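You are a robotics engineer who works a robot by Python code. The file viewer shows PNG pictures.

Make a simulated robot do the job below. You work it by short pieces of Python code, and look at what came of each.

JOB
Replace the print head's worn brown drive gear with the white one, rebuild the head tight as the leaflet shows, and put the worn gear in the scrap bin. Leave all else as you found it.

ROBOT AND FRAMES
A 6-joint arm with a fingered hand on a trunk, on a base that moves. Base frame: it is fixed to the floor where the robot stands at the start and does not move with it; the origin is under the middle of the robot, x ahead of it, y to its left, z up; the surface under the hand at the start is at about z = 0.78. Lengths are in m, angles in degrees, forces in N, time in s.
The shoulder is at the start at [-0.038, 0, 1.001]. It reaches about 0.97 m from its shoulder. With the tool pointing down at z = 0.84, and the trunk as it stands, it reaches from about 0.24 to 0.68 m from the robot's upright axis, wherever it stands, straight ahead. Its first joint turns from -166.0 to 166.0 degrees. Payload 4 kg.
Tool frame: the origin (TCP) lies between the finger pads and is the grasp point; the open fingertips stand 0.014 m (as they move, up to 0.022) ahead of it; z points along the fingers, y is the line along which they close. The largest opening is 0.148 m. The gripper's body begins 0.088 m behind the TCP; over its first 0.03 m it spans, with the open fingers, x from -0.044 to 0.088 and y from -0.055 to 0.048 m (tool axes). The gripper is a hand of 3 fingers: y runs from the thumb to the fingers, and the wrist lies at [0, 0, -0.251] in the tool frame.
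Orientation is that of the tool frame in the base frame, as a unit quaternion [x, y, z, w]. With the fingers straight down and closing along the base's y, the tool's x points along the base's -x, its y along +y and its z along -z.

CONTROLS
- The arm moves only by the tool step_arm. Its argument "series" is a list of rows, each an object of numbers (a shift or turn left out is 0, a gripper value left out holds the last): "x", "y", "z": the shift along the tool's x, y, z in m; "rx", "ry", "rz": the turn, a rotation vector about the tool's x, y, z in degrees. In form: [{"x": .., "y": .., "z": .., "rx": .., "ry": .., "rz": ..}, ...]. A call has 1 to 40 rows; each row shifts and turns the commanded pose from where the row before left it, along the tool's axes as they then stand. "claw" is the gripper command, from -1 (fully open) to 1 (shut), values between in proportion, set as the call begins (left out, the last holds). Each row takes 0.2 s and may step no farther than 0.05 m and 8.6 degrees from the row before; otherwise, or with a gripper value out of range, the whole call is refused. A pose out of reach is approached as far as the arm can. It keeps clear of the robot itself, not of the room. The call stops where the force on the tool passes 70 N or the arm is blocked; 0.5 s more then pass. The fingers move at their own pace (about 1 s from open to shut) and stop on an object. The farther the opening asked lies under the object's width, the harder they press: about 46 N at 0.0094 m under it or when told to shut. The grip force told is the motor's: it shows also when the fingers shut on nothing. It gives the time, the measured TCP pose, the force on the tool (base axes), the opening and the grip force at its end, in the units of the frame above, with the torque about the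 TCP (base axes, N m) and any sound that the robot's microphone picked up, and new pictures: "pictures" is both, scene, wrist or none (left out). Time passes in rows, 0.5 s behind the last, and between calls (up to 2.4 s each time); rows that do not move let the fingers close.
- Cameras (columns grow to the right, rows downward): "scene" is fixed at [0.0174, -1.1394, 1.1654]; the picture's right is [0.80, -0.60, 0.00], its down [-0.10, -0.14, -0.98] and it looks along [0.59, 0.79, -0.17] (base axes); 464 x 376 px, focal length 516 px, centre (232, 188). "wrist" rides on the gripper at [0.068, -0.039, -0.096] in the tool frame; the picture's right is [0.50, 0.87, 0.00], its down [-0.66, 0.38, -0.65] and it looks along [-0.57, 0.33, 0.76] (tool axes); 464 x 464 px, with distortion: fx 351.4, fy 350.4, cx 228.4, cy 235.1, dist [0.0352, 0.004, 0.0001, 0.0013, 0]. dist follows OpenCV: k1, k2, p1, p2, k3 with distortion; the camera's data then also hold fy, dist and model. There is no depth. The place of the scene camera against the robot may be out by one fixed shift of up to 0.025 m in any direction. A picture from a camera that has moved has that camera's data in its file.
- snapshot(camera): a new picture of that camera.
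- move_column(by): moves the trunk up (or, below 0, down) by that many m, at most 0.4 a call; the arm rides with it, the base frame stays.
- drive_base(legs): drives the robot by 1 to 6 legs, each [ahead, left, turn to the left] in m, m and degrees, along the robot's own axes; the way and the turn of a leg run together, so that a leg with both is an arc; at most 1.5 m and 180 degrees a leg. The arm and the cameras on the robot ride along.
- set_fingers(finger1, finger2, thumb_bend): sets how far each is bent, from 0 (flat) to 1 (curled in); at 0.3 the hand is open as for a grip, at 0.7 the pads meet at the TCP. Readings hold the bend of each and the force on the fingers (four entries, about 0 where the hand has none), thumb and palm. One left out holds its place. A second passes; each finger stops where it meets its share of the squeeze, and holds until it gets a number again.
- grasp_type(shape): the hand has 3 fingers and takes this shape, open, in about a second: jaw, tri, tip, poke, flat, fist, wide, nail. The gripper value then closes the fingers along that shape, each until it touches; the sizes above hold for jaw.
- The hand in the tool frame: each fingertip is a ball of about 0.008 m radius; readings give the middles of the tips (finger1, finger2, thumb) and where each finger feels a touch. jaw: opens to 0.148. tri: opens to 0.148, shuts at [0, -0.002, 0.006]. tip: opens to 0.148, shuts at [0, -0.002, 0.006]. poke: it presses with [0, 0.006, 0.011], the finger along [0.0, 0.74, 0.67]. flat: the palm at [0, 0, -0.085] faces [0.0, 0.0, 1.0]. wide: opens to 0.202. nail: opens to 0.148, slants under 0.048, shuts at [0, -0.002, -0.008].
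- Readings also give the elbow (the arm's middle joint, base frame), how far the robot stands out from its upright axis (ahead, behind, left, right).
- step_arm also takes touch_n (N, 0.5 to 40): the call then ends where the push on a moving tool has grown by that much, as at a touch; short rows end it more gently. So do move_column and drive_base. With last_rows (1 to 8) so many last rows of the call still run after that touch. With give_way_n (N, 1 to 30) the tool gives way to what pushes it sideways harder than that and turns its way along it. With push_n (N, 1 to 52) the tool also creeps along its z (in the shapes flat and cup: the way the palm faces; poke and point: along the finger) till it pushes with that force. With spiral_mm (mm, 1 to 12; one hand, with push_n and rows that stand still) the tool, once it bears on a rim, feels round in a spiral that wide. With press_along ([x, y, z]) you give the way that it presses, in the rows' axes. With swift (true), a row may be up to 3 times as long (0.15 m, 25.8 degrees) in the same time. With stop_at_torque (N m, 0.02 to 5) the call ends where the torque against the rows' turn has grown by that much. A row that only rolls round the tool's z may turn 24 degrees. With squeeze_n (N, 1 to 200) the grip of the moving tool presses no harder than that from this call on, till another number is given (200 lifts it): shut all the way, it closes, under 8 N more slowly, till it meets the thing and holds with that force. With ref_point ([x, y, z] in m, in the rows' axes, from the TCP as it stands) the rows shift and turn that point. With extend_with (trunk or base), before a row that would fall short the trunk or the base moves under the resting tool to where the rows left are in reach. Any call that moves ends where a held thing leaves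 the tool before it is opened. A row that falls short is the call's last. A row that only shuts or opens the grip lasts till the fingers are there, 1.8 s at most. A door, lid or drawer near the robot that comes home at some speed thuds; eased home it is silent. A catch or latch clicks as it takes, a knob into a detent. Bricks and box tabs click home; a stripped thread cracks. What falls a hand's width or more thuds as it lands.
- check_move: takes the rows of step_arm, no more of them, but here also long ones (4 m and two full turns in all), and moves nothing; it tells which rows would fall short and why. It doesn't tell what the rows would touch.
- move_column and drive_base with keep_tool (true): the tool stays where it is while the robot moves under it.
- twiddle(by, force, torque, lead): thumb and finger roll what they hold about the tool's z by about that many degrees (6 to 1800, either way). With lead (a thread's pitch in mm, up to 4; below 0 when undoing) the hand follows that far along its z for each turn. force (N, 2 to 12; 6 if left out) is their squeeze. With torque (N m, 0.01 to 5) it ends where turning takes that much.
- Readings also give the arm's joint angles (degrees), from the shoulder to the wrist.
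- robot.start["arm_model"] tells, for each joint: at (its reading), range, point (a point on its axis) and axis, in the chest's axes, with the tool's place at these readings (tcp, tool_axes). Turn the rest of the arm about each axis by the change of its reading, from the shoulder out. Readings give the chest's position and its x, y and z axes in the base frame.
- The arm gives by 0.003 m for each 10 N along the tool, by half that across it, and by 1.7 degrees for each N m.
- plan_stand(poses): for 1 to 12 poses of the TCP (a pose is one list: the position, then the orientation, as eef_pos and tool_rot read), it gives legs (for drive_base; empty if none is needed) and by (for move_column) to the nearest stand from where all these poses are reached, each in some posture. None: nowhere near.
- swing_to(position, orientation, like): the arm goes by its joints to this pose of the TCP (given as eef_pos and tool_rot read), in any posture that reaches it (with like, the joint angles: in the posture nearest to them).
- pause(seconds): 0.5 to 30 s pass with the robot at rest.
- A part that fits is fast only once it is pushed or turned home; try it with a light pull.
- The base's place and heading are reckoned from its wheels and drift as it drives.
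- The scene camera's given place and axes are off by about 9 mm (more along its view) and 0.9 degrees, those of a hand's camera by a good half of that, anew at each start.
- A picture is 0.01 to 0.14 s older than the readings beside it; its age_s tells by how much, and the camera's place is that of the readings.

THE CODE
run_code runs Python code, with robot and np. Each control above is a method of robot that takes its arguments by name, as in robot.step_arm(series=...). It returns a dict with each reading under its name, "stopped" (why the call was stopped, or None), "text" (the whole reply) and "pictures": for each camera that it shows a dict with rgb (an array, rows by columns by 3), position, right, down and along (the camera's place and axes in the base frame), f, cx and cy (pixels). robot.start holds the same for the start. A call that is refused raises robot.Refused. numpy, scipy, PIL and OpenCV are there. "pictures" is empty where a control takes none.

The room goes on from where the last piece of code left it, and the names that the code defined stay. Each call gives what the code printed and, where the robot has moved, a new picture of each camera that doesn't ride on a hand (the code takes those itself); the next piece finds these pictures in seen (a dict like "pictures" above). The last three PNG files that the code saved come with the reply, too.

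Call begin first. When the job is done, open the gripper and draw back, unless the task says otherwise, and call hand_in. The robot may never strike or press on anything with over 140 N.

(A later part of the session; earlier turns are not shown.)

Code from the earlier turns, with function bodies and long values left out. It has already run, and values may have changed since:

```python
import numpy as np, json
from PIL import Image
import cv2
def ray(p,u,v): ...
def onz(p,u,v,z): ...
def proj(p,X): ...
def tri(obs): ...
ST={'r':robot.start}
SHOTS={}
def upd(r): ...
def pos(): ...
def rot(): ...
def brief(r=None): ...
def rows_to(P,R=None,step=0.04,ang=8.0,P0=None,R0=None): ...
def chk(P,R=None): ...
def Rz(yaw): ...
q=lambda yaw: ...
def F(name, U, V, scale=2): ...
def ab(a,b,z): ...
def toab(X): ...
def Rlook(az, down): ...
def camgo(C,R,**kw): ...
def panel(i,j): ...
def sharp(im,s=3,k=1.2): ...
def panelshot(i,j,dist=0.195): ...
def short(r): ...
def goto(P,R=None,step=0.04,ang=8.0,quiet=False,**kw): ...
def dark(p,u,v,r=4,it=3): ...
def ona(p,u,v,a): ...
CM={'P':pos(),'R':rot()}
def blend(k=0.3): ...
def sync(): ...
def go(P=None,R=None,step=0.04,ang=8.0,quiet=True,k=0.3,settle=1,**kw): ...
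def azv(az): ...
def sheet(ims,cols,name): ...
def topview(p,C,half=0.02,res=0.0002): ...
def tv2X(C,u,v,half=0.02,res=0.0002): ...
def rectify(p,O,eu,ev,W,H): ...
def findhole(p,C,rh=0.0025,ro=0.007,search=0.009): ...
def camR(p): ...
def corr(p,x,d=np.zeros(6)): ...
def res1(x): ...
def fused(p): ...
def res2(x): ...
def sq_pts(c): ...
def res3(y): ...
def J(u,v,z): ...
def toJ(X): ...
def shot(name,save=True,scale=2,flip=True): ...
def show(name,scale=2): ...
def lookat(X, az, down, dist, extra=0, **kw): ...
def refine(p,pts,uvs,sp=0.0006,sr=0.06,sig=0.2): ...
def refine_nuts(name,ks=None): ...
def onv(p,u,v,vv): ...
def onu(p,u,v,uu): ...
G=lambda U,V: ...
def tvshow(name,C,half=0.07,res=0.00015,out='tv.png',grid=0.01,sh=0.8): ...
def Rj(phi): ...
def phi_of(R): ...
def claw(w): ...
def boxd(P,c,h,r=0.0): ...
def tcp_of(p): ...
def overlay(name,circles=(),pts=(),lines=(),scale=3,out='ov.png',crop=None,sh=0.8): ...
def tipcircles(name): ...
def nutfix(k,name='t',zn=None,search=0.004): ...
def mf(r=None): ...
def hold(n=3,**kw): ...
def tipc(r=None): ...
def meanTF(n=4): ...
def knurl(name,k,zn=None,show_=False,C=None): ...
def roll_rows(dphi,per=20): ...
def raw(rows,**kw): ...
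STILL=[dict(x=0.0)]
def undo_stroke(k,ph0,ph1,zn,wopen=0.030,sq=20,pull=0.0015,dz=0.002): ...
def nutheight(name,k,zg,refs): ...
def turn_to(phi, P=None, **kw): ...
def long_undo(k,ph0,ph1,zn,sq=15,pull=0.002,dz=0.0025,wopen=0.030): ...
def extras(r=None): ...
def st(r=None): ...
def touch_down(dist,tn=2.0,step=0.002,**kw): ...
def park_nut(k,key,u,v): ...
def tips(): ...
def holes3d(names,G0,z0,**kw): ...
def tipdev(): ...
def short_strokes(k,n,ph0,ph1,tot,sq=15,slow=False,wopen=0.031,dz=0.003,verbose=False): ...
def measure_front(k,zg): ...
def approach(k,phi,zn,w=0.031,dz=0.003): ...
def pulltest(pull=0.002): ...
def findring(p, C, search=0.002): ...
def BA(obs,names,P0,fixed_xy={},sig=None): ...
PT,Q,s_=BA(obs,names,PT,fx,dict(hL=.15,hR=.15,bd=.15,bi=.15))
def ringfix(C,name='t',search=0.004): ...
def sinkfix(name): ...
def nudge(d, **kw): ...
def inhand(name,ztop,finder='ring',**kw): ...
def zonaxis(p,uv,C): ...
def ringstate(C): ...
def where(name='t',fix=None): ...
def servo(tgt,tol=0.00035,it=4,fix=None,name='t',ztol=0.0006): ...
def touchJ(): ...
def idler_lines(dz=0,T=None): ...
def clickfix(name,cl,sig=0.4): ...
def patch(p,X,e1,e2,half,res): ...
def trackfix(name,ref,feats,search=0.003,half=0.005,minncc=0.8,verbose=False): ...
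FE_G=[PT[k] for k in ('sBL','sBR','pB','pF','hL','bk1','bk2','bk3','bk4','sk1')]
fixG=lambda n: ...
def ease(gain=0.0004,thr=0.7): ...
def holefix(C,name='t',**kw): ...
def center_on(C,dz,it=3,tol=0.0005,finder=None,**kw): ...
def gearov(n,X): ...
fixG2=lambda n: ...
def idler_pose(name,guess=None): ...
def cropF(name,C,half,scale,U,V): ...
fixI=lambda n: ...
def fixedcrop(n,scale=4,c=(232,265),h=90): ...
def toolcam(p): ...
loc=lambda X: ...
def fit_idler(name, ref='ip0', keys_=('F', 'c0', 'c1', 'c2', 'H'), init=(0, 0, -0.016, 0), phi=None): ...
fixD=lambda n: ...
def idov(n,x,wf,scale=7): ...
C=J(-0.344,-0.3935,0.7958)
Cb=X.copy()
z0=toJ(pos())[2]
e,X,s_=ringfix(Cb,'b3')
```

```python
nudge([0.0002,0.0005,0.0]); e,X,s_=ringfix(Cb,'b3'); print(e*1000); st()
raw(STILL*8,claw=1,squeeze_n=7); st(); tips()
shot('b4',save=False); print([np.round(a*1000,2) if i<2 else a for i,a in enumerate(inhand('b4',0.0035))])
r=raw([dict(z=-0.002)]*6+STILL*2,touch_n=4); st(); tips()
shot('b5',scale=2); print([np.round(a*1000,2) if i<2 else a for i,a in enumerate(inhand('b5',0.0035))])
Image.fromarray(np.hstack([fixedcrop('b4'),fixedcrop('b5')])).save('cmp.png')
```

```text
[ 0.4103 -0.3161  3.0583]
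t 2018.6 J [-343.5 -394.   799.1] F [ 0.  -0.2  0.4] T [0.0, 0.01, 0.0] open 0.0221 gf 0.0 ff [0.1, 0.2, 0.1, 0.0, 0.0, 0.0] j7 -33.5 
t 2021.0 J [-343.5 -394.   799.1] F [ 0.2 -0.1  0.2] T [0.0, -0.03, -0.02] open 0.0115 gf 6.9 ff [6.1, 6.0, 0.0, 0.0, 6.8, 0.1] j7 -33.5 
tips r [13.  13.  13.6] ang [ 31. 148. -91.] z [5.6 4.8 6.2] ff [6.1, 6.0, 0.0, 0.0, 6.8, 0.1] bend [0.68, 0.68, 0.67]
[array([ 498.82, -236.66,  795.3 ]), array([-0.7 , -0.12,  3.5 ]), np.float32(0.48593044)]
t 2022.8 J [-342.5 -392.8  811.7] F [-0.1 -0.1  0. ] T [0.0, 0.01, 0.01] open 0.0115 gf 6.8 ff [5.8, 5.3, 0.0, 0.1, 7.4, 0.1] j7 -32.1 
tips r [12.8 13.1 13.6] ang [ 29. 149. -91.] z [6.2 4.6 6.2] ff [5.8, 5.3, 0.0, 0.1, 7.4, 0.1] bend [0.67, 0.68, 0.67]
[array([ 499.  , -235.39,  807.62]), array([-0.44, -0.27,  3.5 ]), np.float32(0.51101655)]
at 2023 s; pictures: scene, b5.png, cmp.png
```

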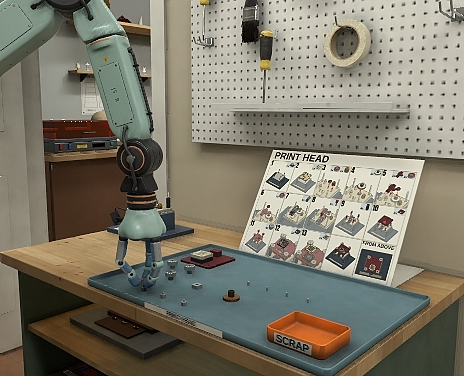

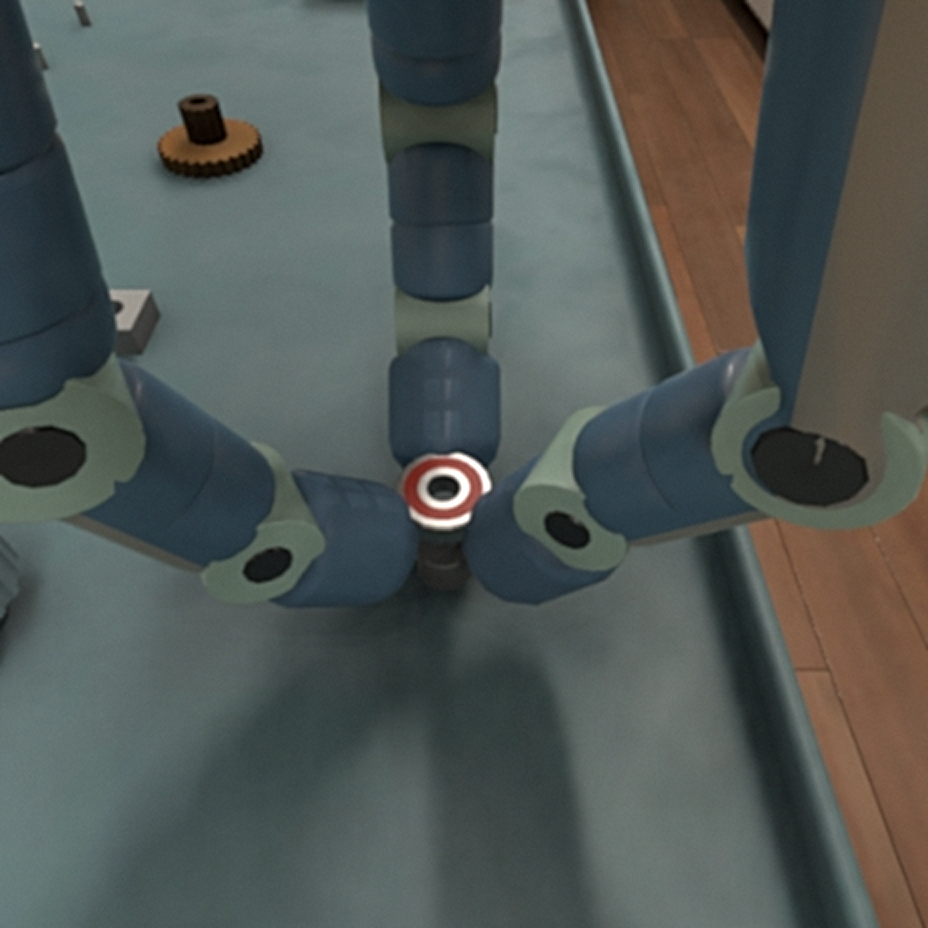

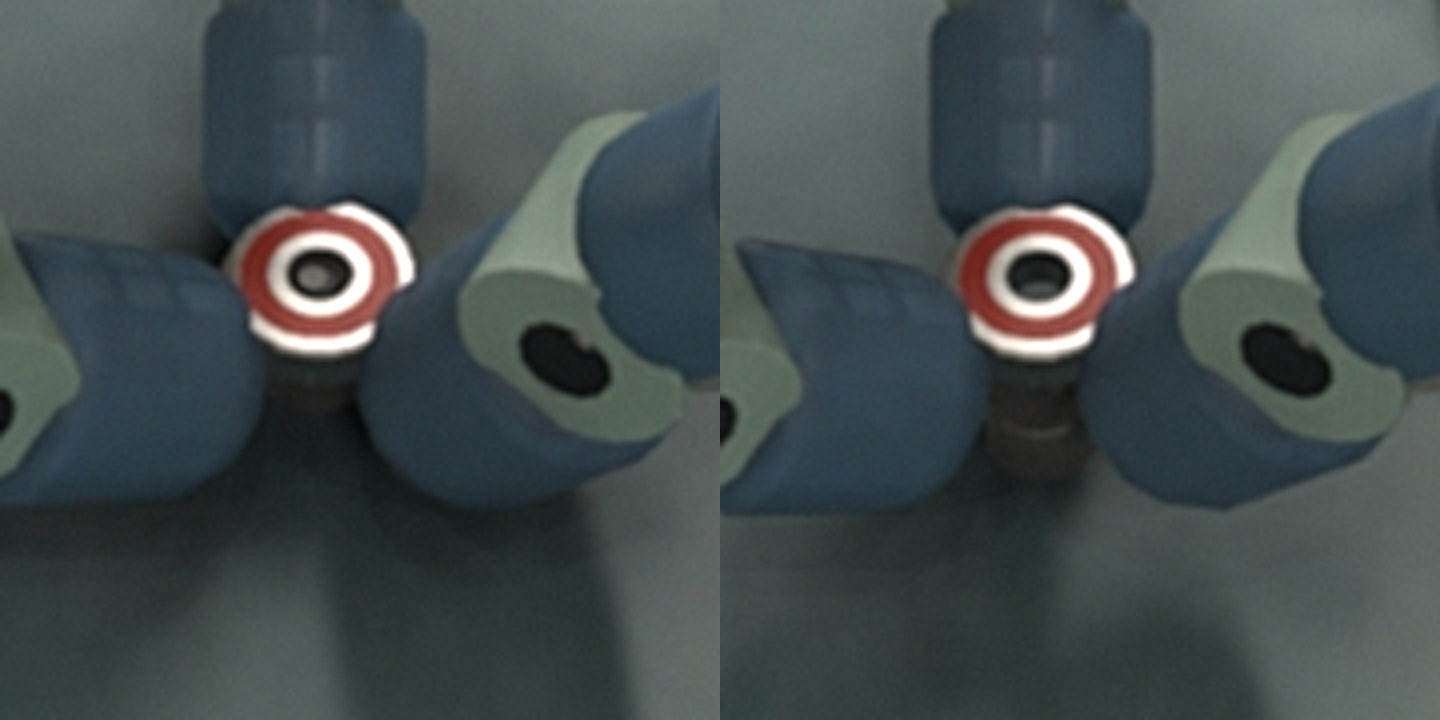

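```python
go(J(-0.343,-0.393,0.87),step=0.02,settle=0); go(J(-0.2,-0.28,0.965),settle=0); go(J(-0.08,-0.18,0.965),settle=0); go(J(0.0199,-0.0076,0.965))
go(J(0.0199,-0.0076,0.912),step=0.015); st(); tips()
for n,p in SHOTS.items():
    try:
        T,R=tcp_of(p); t=toJ(T)*1000
        if abs(t[0]-20)<6 and abs(t[1]+7.6)<6 and t[2]<925: print(n,t.round(1),round(phi_of(R)))
    except Exception as e: pass
shot('b6',scale=2); print(toJ(tcp_of(SHOTS['b6'])[0])*1000, fixG2('b6'), toJ(tcp_of(SHOTS['b6'])[0])*1000, (toJ(inhand('b6',0.0035)[0])*1000).round(2),inhand('b6',0.0035)[1]*1000)
print([(toJ(x)*1000).round(1) for x in FE_G])
```

```text
t 2029.7 J [ 20.2  -8.4 912. ] F [-0.4 -0.3  0.2] T [0.03, -0.04, 0.02] open 0.0128 gf 7.2 ff [5.6, 5.6, 0.1, 0.0, 7.3, 0.1] j7 37.3 
tips r [12.3 13.6 14.5] ang [ 28. 153. -90.] z [4.8 6.6 4.9] ff [5.6, 5.6, 0.1, 0.0, 7.3, 0.1] bend [0.68, 0.67, 0.66]
g1 [ 21.8  -7.9 885.5] -82
g2 [ 20.1  -7.2 885.2] -82
g3 [ 20.3  -7.3 885.2] -82
g4 [ 20.5  -7.4 887.7] -82
g5 [ 19.8  -8.1 911.9] -82
wg4 [ 20.2  -8.6 916.2] -82
wg5 [ 19.2  -7.2 902.7] -82
wg6 [ 19.3  -7.2 882.8] -82
wg7 [ 19.6  -7.4 888.8] -82
[ 20.3741  -8.0907 912.1555] 5 [ 20.8724  -8.9377 910.2694] [ 20.14  -9.79 906.77] [-1.1106 -0.2271  3.4954]
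[array([ 40. ,  40. , 903.6]), array([ 40. , -40. , 903.9]), array([ 36.1,  21.9, 878.1]), array([  2.1,  22. , 878.5]), array([-24.2,   6.7, 885.2]), array([ 13.2,  34.3, 874.3]), array([-13.4,  34.1, 874.3]), array([ 13.2,  45.5, 874.3]), array([-13.3,  44.8, 874.3]), array([-45.6,  10.7, 885.2])]
at 2030 s; pictures: scene, b6.png
```

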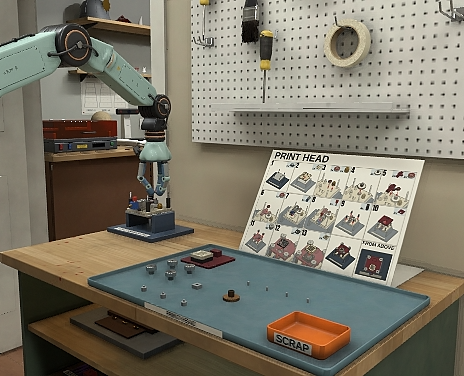

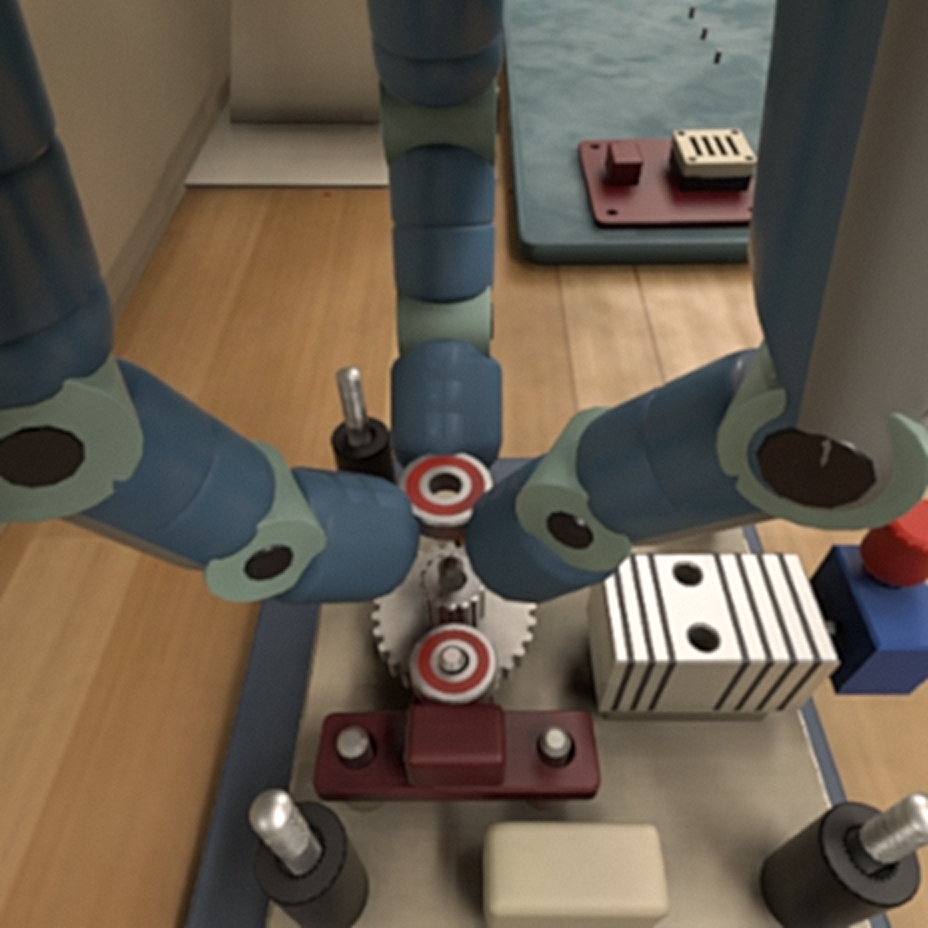

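```python
shot('b7',save=False); print(toJ(tcp_of(SHOTS['b7'])[0])*1000, sinkfix('b7'), toJ(tcp_of(SHOTS['b7'])[0])*1000)
X,o,s_=inhand('b7',0.0035); print(toJ(X)*1000,o*1000,s_)
overlay('b7',circles=[(X,0.008),(X,0.0025),(PT['shaft'],0.002)],pts=list(PT.values()),scale=3)
print(toJ(PT['shaft'])*1000)
```

```text
[ 20.3741  -8.0907 912.1555] 2 [ 21.498   -8.4486 911.8579]
[ 20.7679  -9.2971 908.358 ] [-1.1105 -0.2273  3.4954] 0.68841565
[ 19.8609  -7.5947 885.1695]
at 2030 s; pictures: ov.png
```

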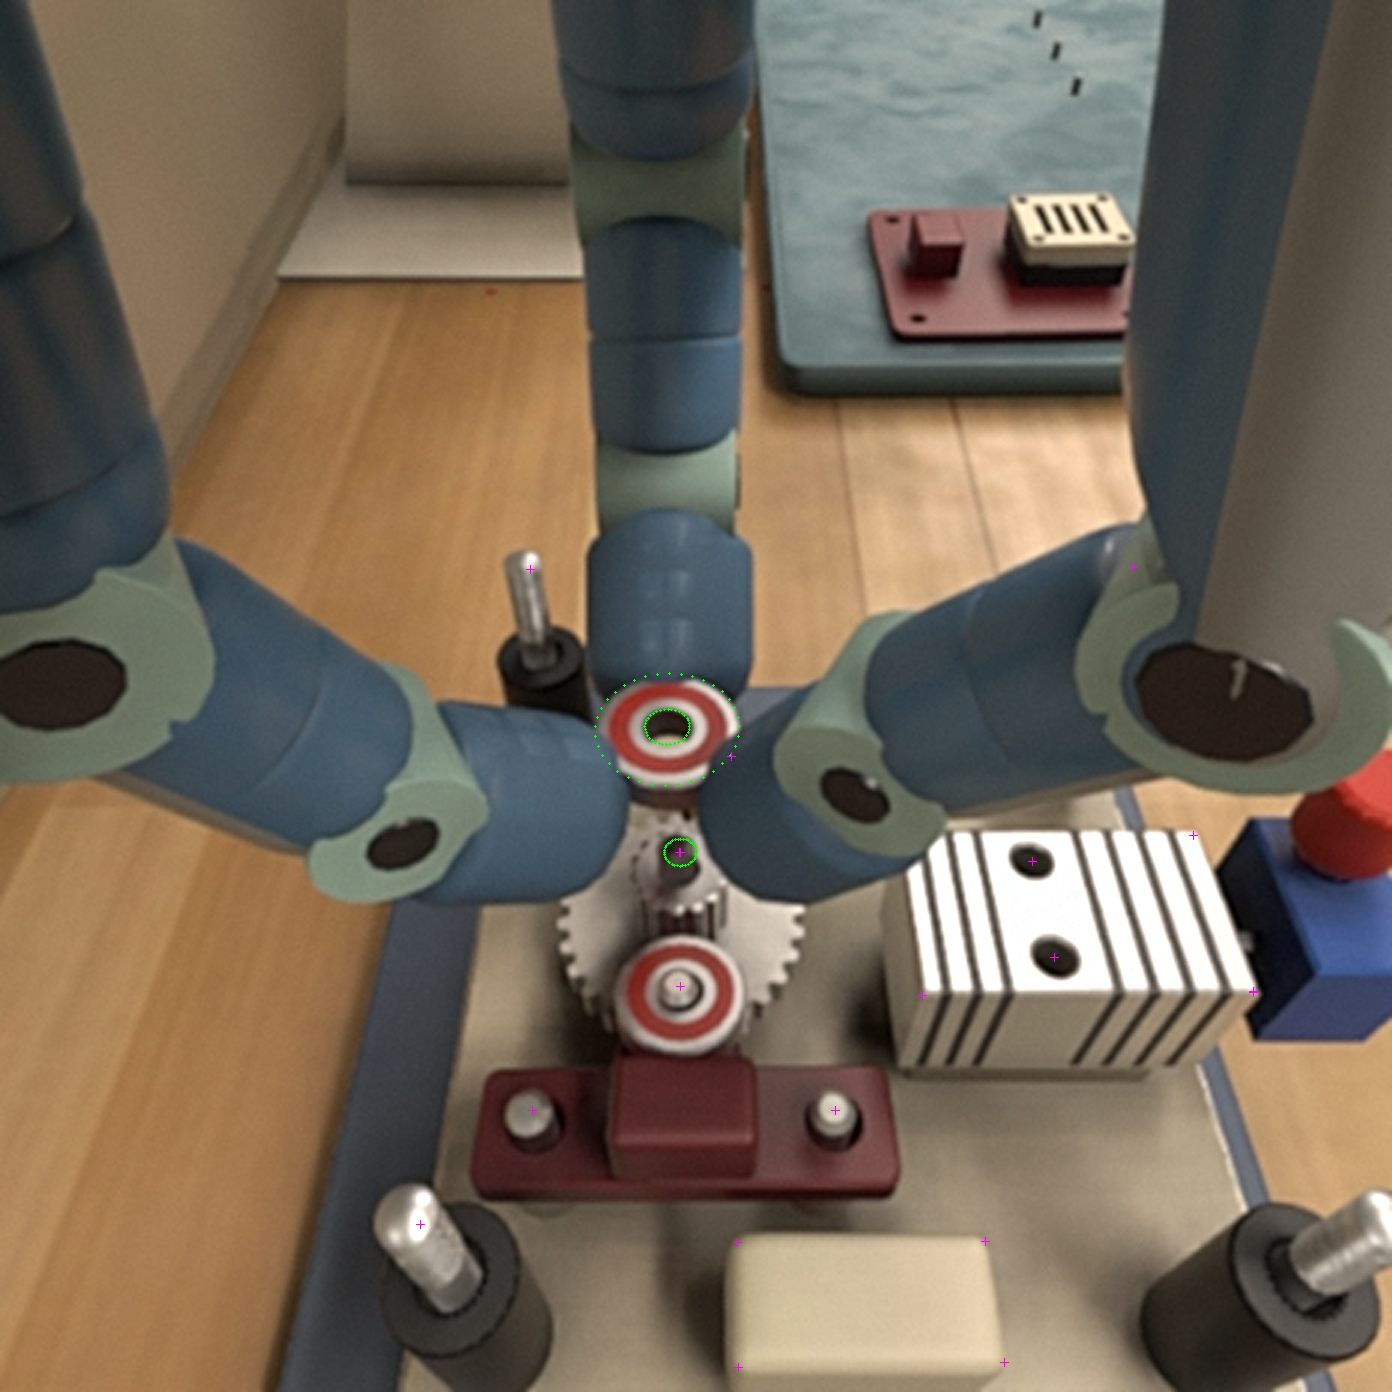

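```python
def brgpos(name='t'):
    shot(name,save=False); n=sinkfix(name); X,o,s_=inhand(name,0.0035); return toJ(X),n,o
go(J(0.0193,-0.0062,0.897),step=0.005,touch_n=3)
for i in range(4):
    w,n,o=brgpos('b8'); e=np.array([0.0199,-0.0077,0.8930])-w; print((w*1000).round(2),n,(o*1000).round(2))
    if np.abs(e[:2]).max()<0.0004 and abs(e[2])<0.0008: break
    nudge(e*0.85)
w,n,o=brgpos('b8'); print((w*1000).round(2)); st()
overlay('b8',circles=[(J(*w),0.008),(J(*w),0.0025),(PT['shaft'],0.002)],pts=list(PT.values()),scale=3)
```

```text
[ 20.34  -7.09 894.74] 1 [-0.75 -0.2   3.5 ]
[ 19.38  -7.35 892.25] 1 [-0.75 -0.2   3.5 ]
[ 20.21  -7.98 892.6 ] 1 [-0.75 -0.2   3.5 ]
[ 20.21  -7.96 892.59]
t 2032.3 J [ 20.2  -7.5 896.6] F [ 0.4 -0.5 -0. ] T [0.04, -0.01, 0.02] open 0.0128 gf 6.5 ff [5.6, 5.1, 0.1, 0.1, 7.0, 0.1] j7 37.4
at 2032 s; pictures: scene, ov.png
```

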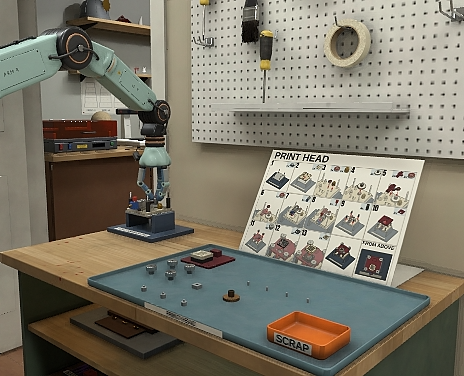

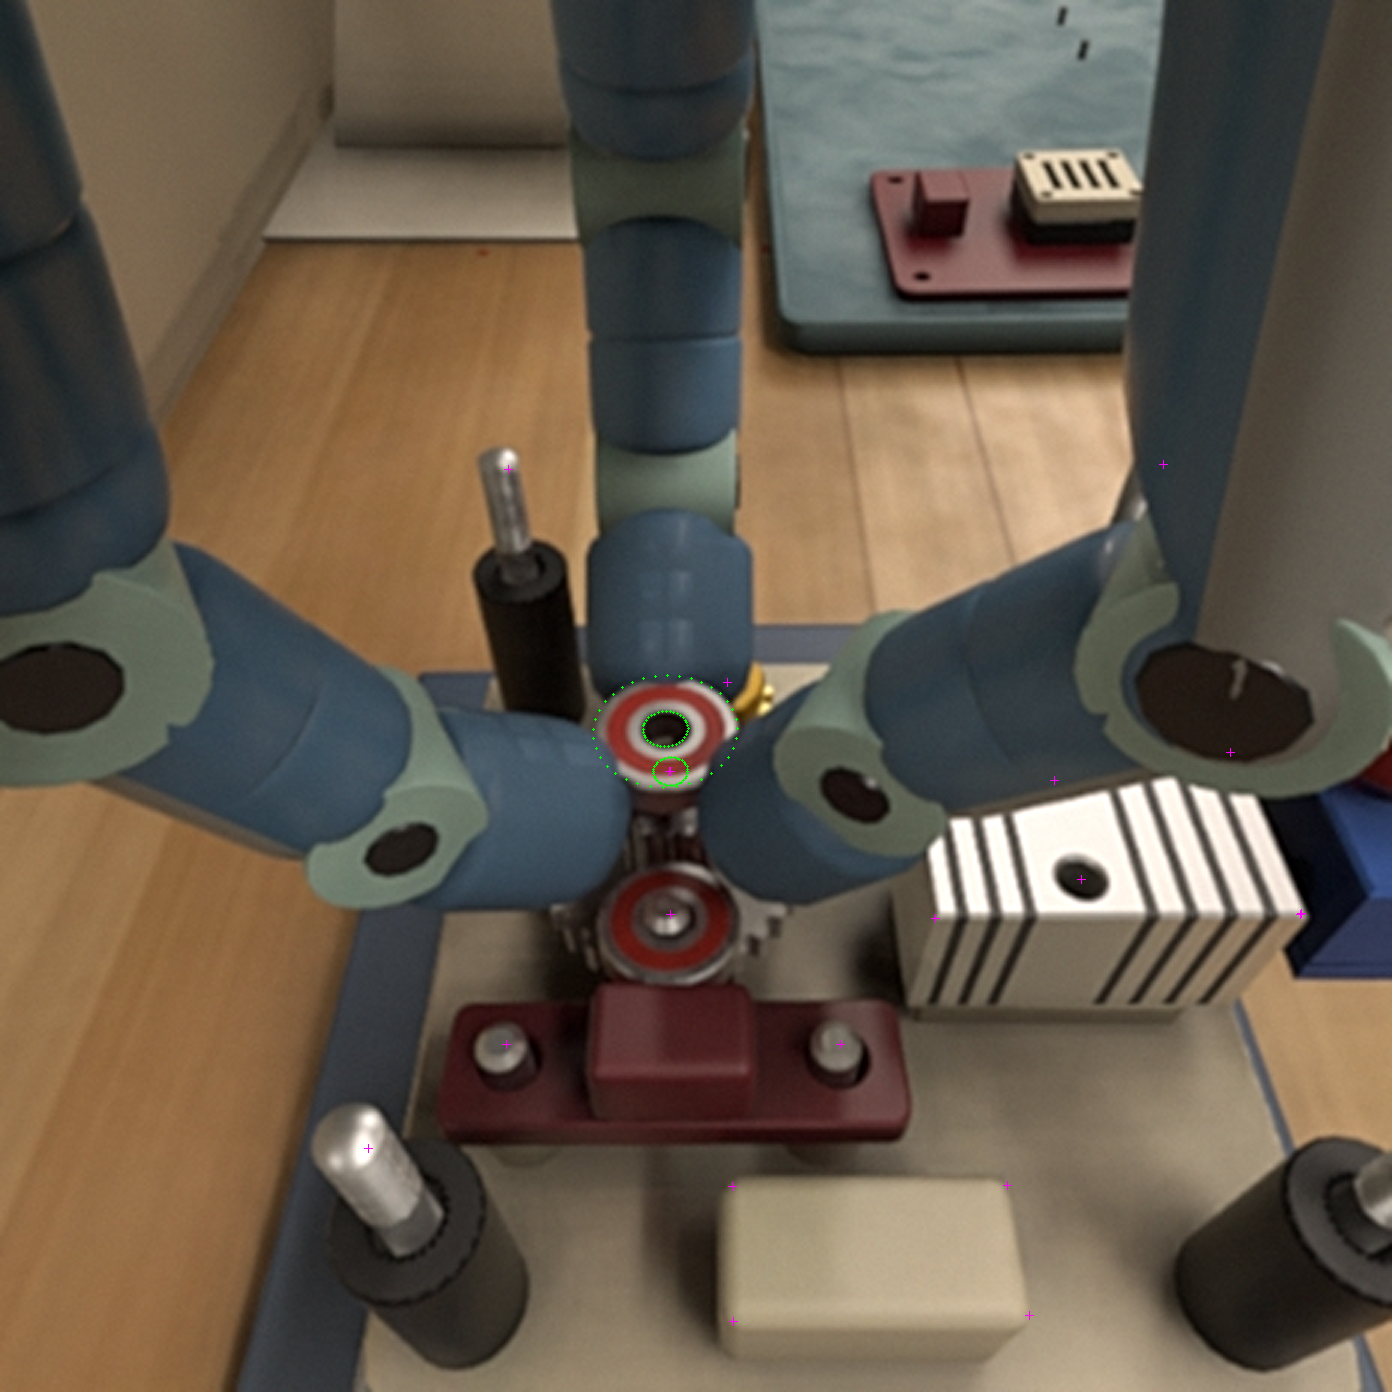

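```python
nudge([0.0,0.0005,0.0]); 
r=touch_down(0.0085,tn=1.8,step=0.001); raw(STILL*3); st(); tips()
w,n,o=brgpos('b9'); print((w*1000).round(2),n,o*1000)
overlay('b9',circles=[(J(*w),0.008),(PT['shaft'],0.002)],pts=list(PT.values()),scale=3)
```

```text
touch_down: stopped in row 6: the force on the tool changed by t 2034.8 J [ 20.6  -7.6 893.8] F [ 0.3 -0.8  0.6] T [-0.01, 0.0, 0.01] open 0.0127 gf 6.8 ff [5.3, 5.7, 0.0, 0.0, 6.9, 0.0] j7 37.4 
t 2035.5 J [ 20.8  -7.5 893.8] F [ 0.5 -0.   0.7] T [-0.01, -0.05, 0.02] open 0.0122 gf 6.5 ff [6.1, 5.3, 0.0, 0.1, 7.3, 0.0] j7 37.4 
tips r [12.3 13.8 12.6] ang [ 28. 155. -93.] z [6.2 6.6 5.4] ff [6.1, 5.3, 0.0, 0.1, 7.3, 0.0] bend [0.67, 0.67, 0.66]
[ 20.44  -8.48 889.39] 1 [-0.9353  0.4799  3.4999]
at 2036 s; pictures: scene, ov.png
```

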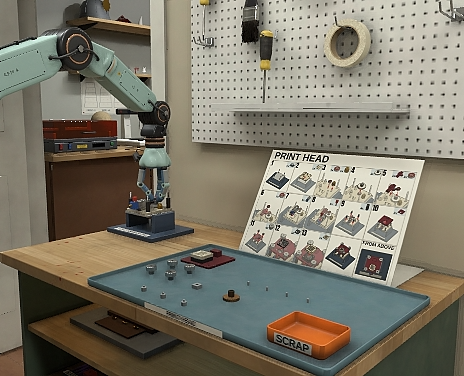

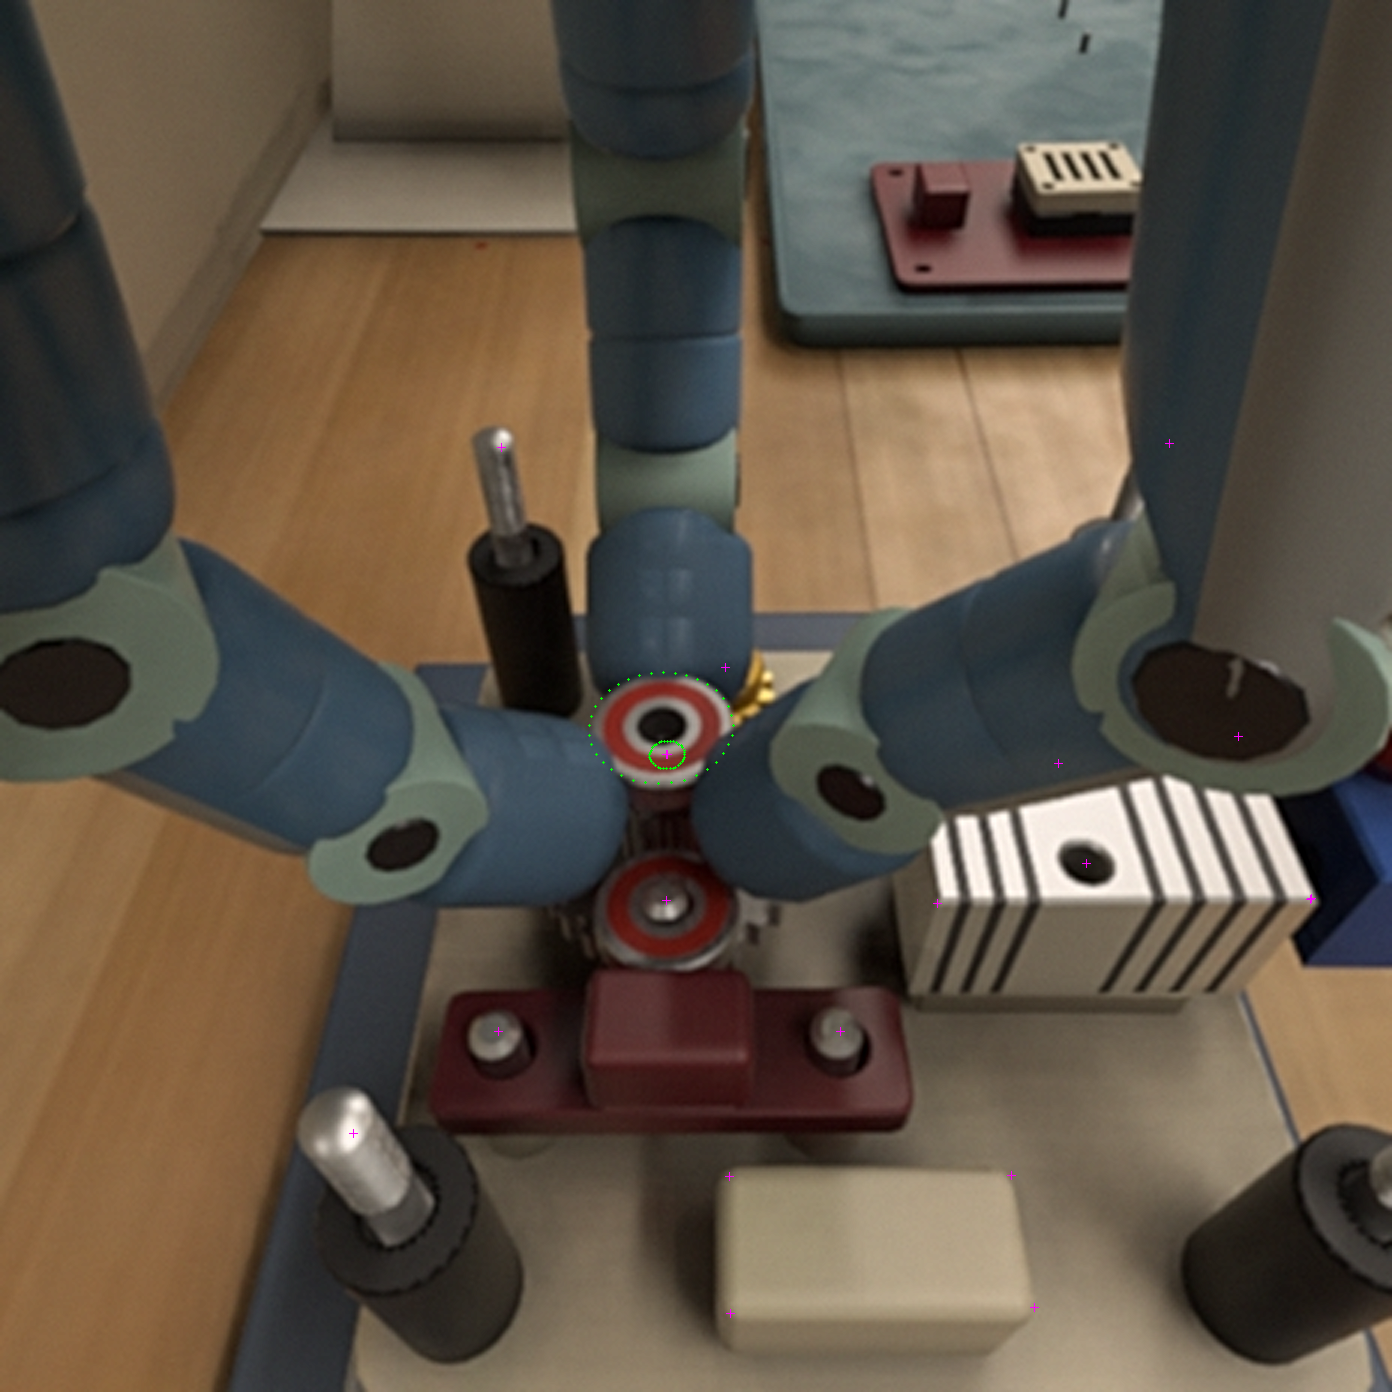

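```python
for i in range(7):
    r=nudge([0,0,-0.0009]); f=mf(raw(STILL*3)); w,n,o=brgpos('b9')
    print(i,(toJ(pos())*1000).round(1),f.round(1),(w*1000).round(2),(o*1000).round(1),ST['r']['finger forces'])
    if f[2]>2.0: break
overlay('b9',circles=[(J(*w),0.008),(PT['shaft'],0.002)],pts=list(PT.values()),scale=3)
```

```text
0 [ 19.2  -6.6 891.4] [ 0.2 -0.5 -0.3] [ 20.34  -8.59 888.02] [-0.8  0.4  3.5] [6.0, 5.6, 0.0, 0.0, 7.4, 0.1]
1 [ 19.   -7.2 890.6] [ 0.1 -0.2 -0.4] [ 20.37  -8.66 887.1 ] [-0.8  0.4  3.5] [6.0, 5.7, 0.0, 0.0, 7.4, 0.0]
2 [ 19.4  -7.4 889.2] [ 0.2 -0.2 -0.2] [ 20.19  -8.93 885.57] [-0.8  0.4  3.5] [6.0, 5.8, 0.0, 0.0, 7.5, 0.0]
3 [ 19.3  -7.3 888.7] [ 0.1 -0.3  0.3] [ 20.16  -8.94 885.06] [-0.8  0.5  3.5] [6.1, 5.7, 0.0, 0.0, 7.2, 0.0]
4 [ 18.8  -5.3 888.1] [ 0.3  0.1 -0.3] [ 20.39  -8.66 884.74] [-0.9  0.5  3.5] [6.3, 5.6, 0.0, 0.0, 7.4, 0.0]
5 [ 19.3  -8.  887.1] [-0.  -0.4  0.9] [ 20.21  -9.03 883.77] [-1.2  0.5  3.5] [6.2, 5.6, 0.0, 0.0, 7.5, 0.1]
6 [ 19.2  -8.  886.7] [ 0.4 -0.   1.9] [ 20.23  -9.36 883.37] [-1.4  0.7  3.5] [6.5, 5.6, 0.0, 0.0, 7.4, 0.0]
at 2045 s; pictures: scene, ov.png
```

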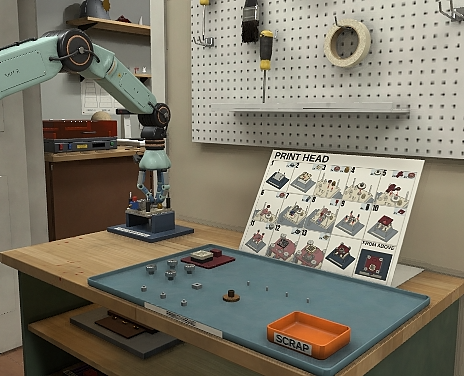

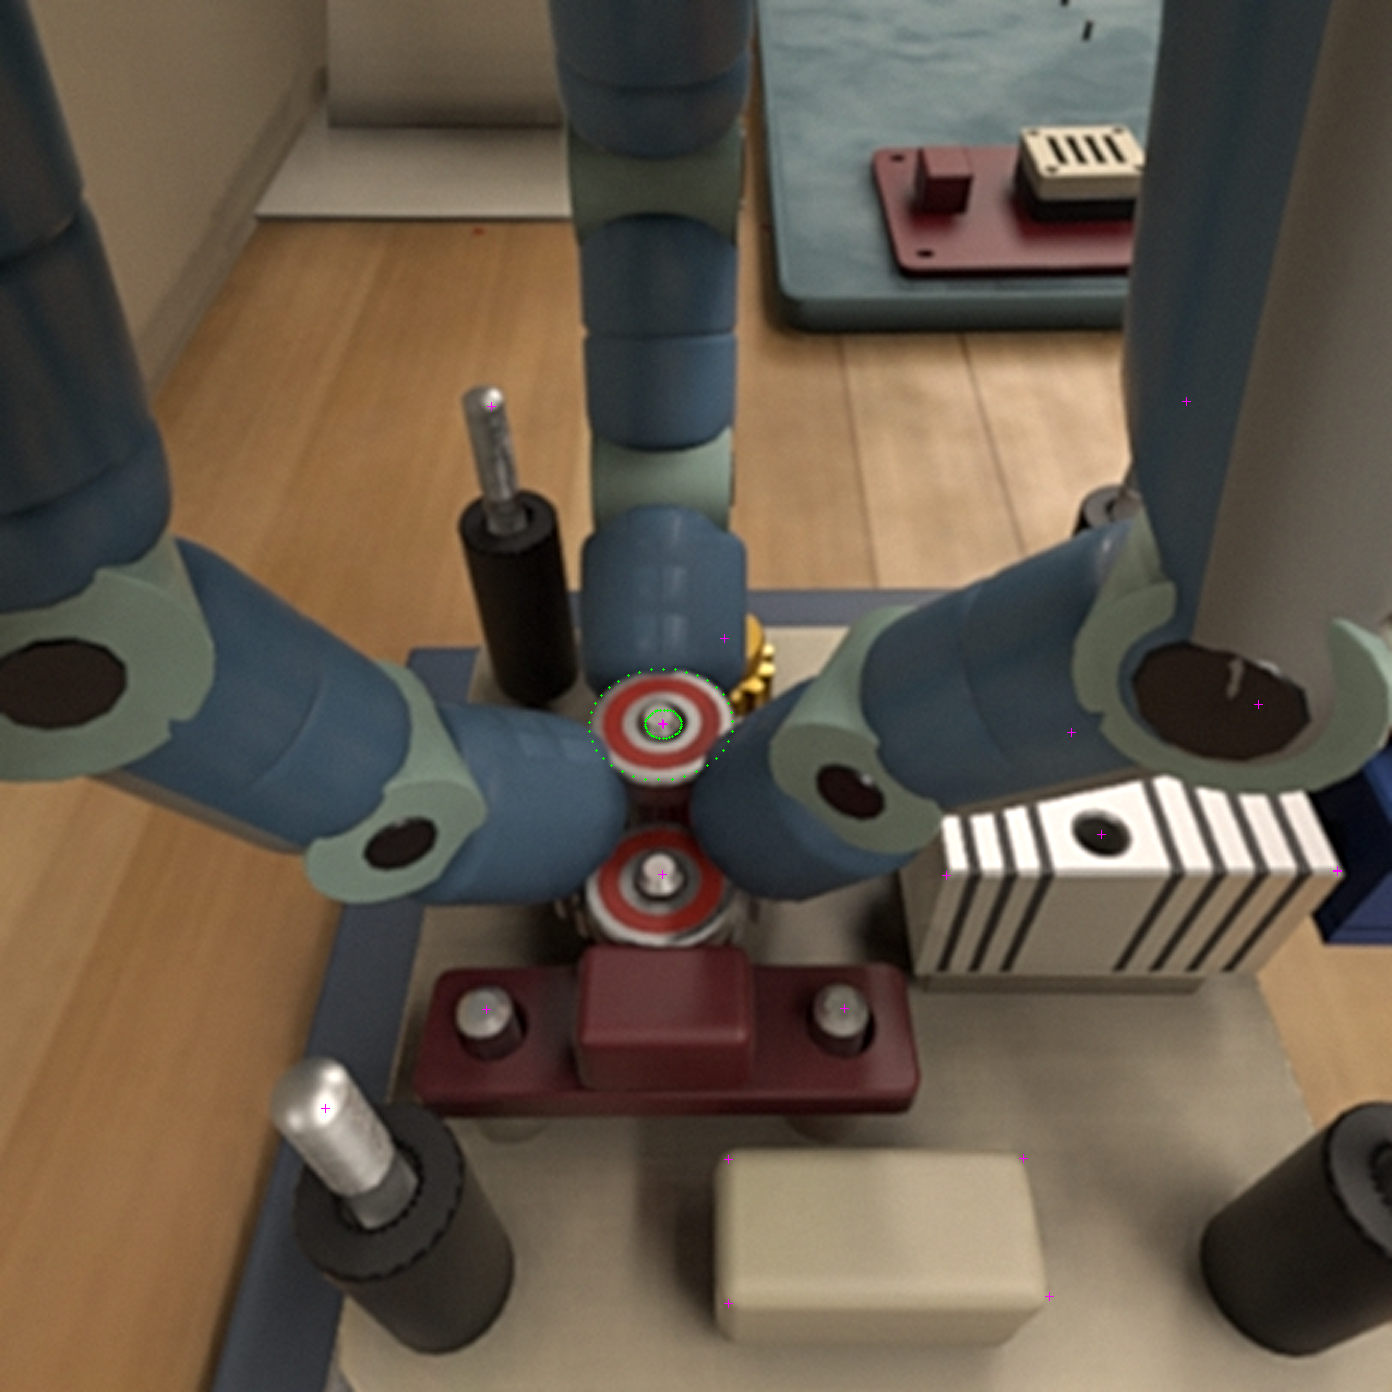

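```python
nudge([0,0,0.0006])
raw(STILL*4,claw=claw(0.022),squeeze_n=7); st(); tips()
r=raw([dict(z=-0.003)]*8+STILL*2); st()
shot('b10',save=False); sinkfix('b10')
uv,s_=findring(SHOTS['b10'],PT['bd'],0.003); print(toJ(onz(SHOTS['b10'],*uv,0.8853))*1000,s_)
overlay('b10',circles=[(PT['bd'],0.008)],pts=list(PT.values()),scale=3)
for n in ['o0','o1','o2','o3','top','low1']:
    T,R=tcp_of(SHOTS[n]); print(n,(toJ(T)*1000).round(1),round(phi_of(R)),R.apply([0,0,1]).round(2))
```

```text
t 2047.9 J [ 19.8  -6.3 887.2] F [0.3 0.2 0.8] T [0.0, -0.01, 0.02] open 0.0215 gf 0.0 ff [0.0, 1.1, 0.0, 0.1, 0.0, 0.1] j7 37.4 
tips r [17.7 17.1 17.9] ang [ 30. 151. -91.] z [5.7 5.9 5.2] ff [0.0, 1.1, 0.0, 0.1, 0.0, 0.1] bend [0.65, 0.65, 0.64]
t 2050.1 J [ 18.5  -7.3 910.5] F [ 0.2  0.4 -0.4] T [-0.02, 0.06, 0.01] open 0.0215 gf 0.0 ff [0.0, 0.1, 0.1, 0.1, 0.0, 0.0] j7 37.4 
[ 19.0024  -7.0612 885.3   ] 0.57854635
o0 [  0.2  -0.4 935.3] 0 [-0.    0.01 -1.  ]
o1 [ 10.2  -0.2 934.2] 90 [-0.  0. -1.]
o2 [ 10.2   0.3 935.9] -90 [-0.01 -0.   -1.  ]
o3 [ 14.9  -0.5 935.1] 180 [ 0.  0. -1.]
top [ 15.7  27.4 985.6] -90 [-0.12  0.57 -0.81]
low1 [-43.8 -81.4 914.6] 55 [ 0.18  0.42 -0.89]
at 2050 s; pictures: scene, ov.png
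```

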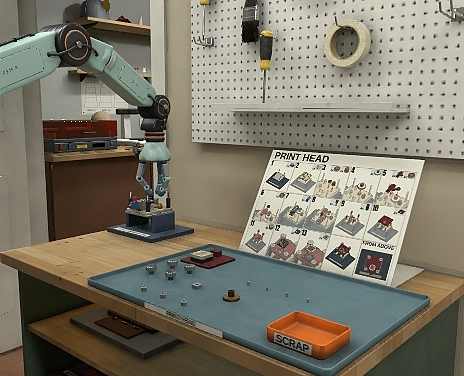

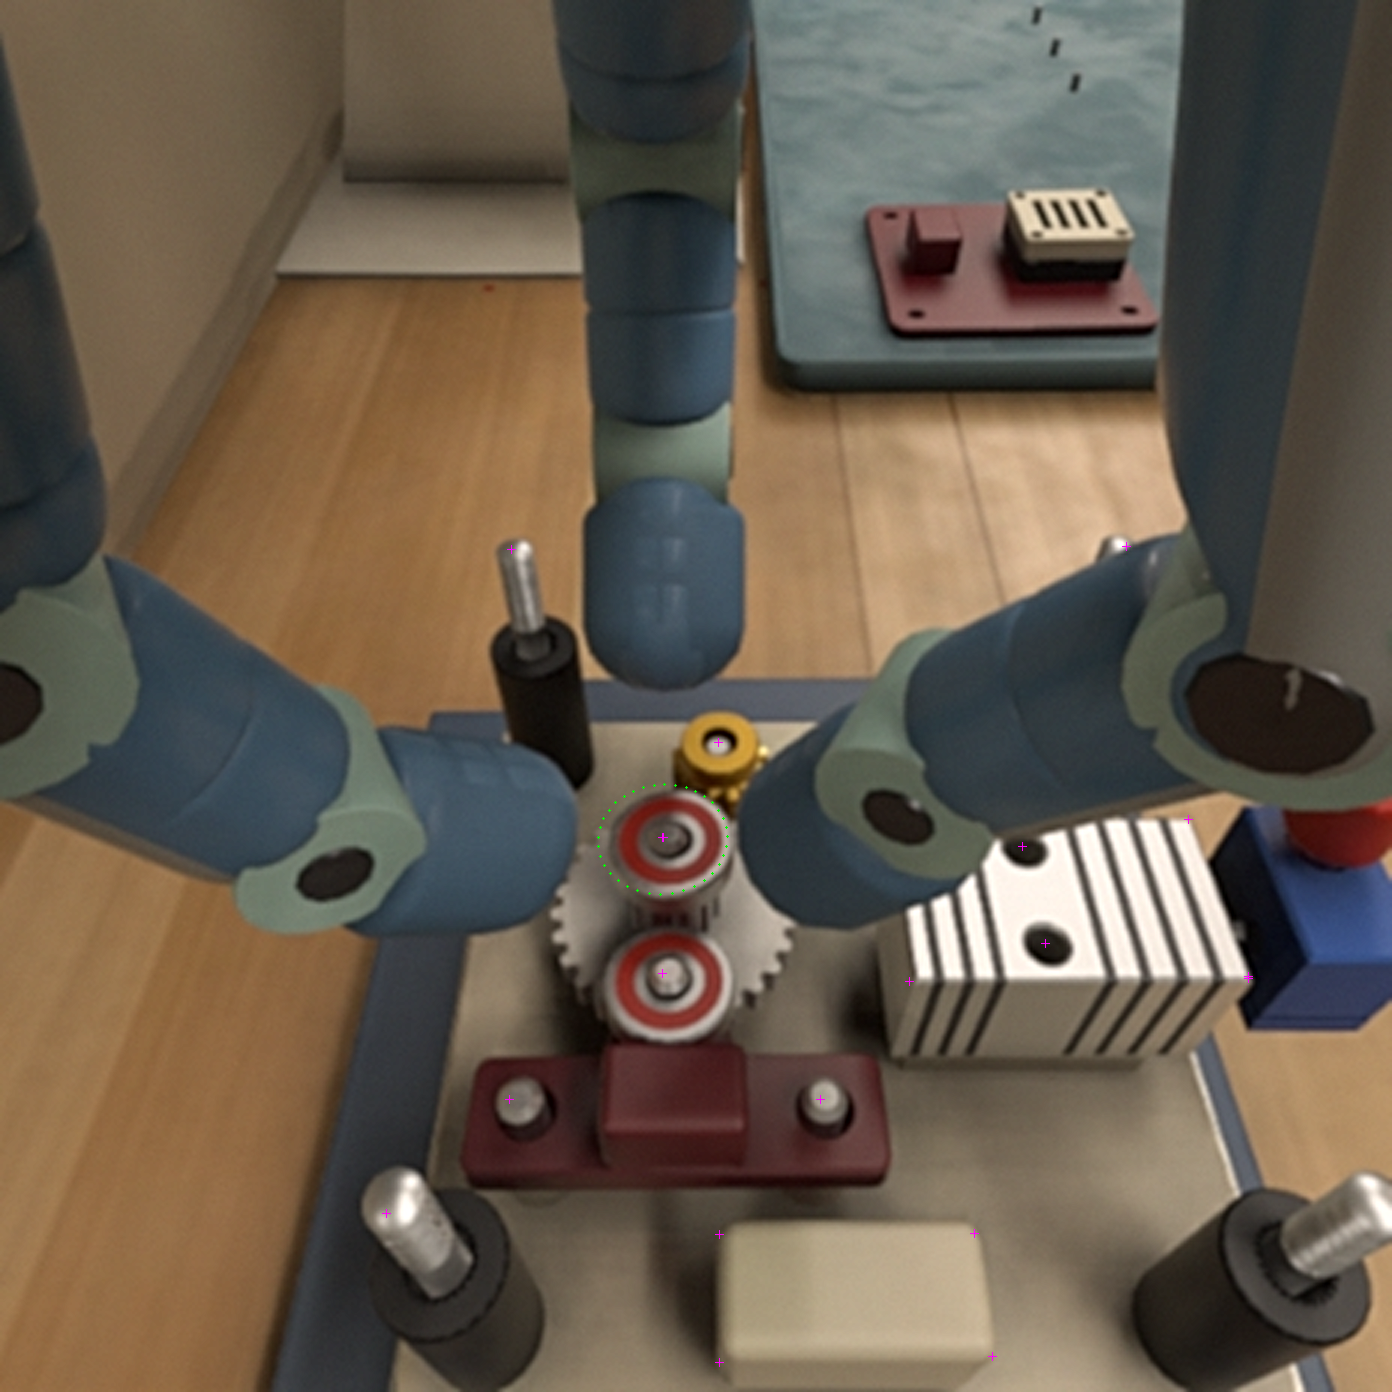

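```python
go(J(0.01,0.0,0.94),step=0.01); raw(STILL*3,claw=-1)
def cropat(n,X,h=70,scale=5):
    p=SHOTS[n]; uv=463-proj(p,X)[0]; M=np.array([[scale,0,(h-uv[0])*scale],[0,scale,(h-uv[1])*scale]],float)
    return sharp(cv2.warpAffine(np.ascontiguousarray(p['rgb'][::-1,::-1]),M,(2*h*scale,2*h*scale),flags=cv2.INTER_CUBIC),scale*1.2,0.8)
ims=[]
P_,R_=SHOTS['o2']['cmd']; go(P_,R_); shot('n2',save=False); sinkfix('n2')
turn_to(0,SHOTS['o0']['cmd'][0]); shot('n0',save=False); sinkfix('n0')
Xc=J(0.02,-0.004,0.875)
sheet([cropat('o2',Xc),cropat('n2',Xc),cropat('o0',Xc),cropat('n0',Xc)],2,'cmp.png')
```

```text
at 2056 s; pictures: scene, cmp.png
```

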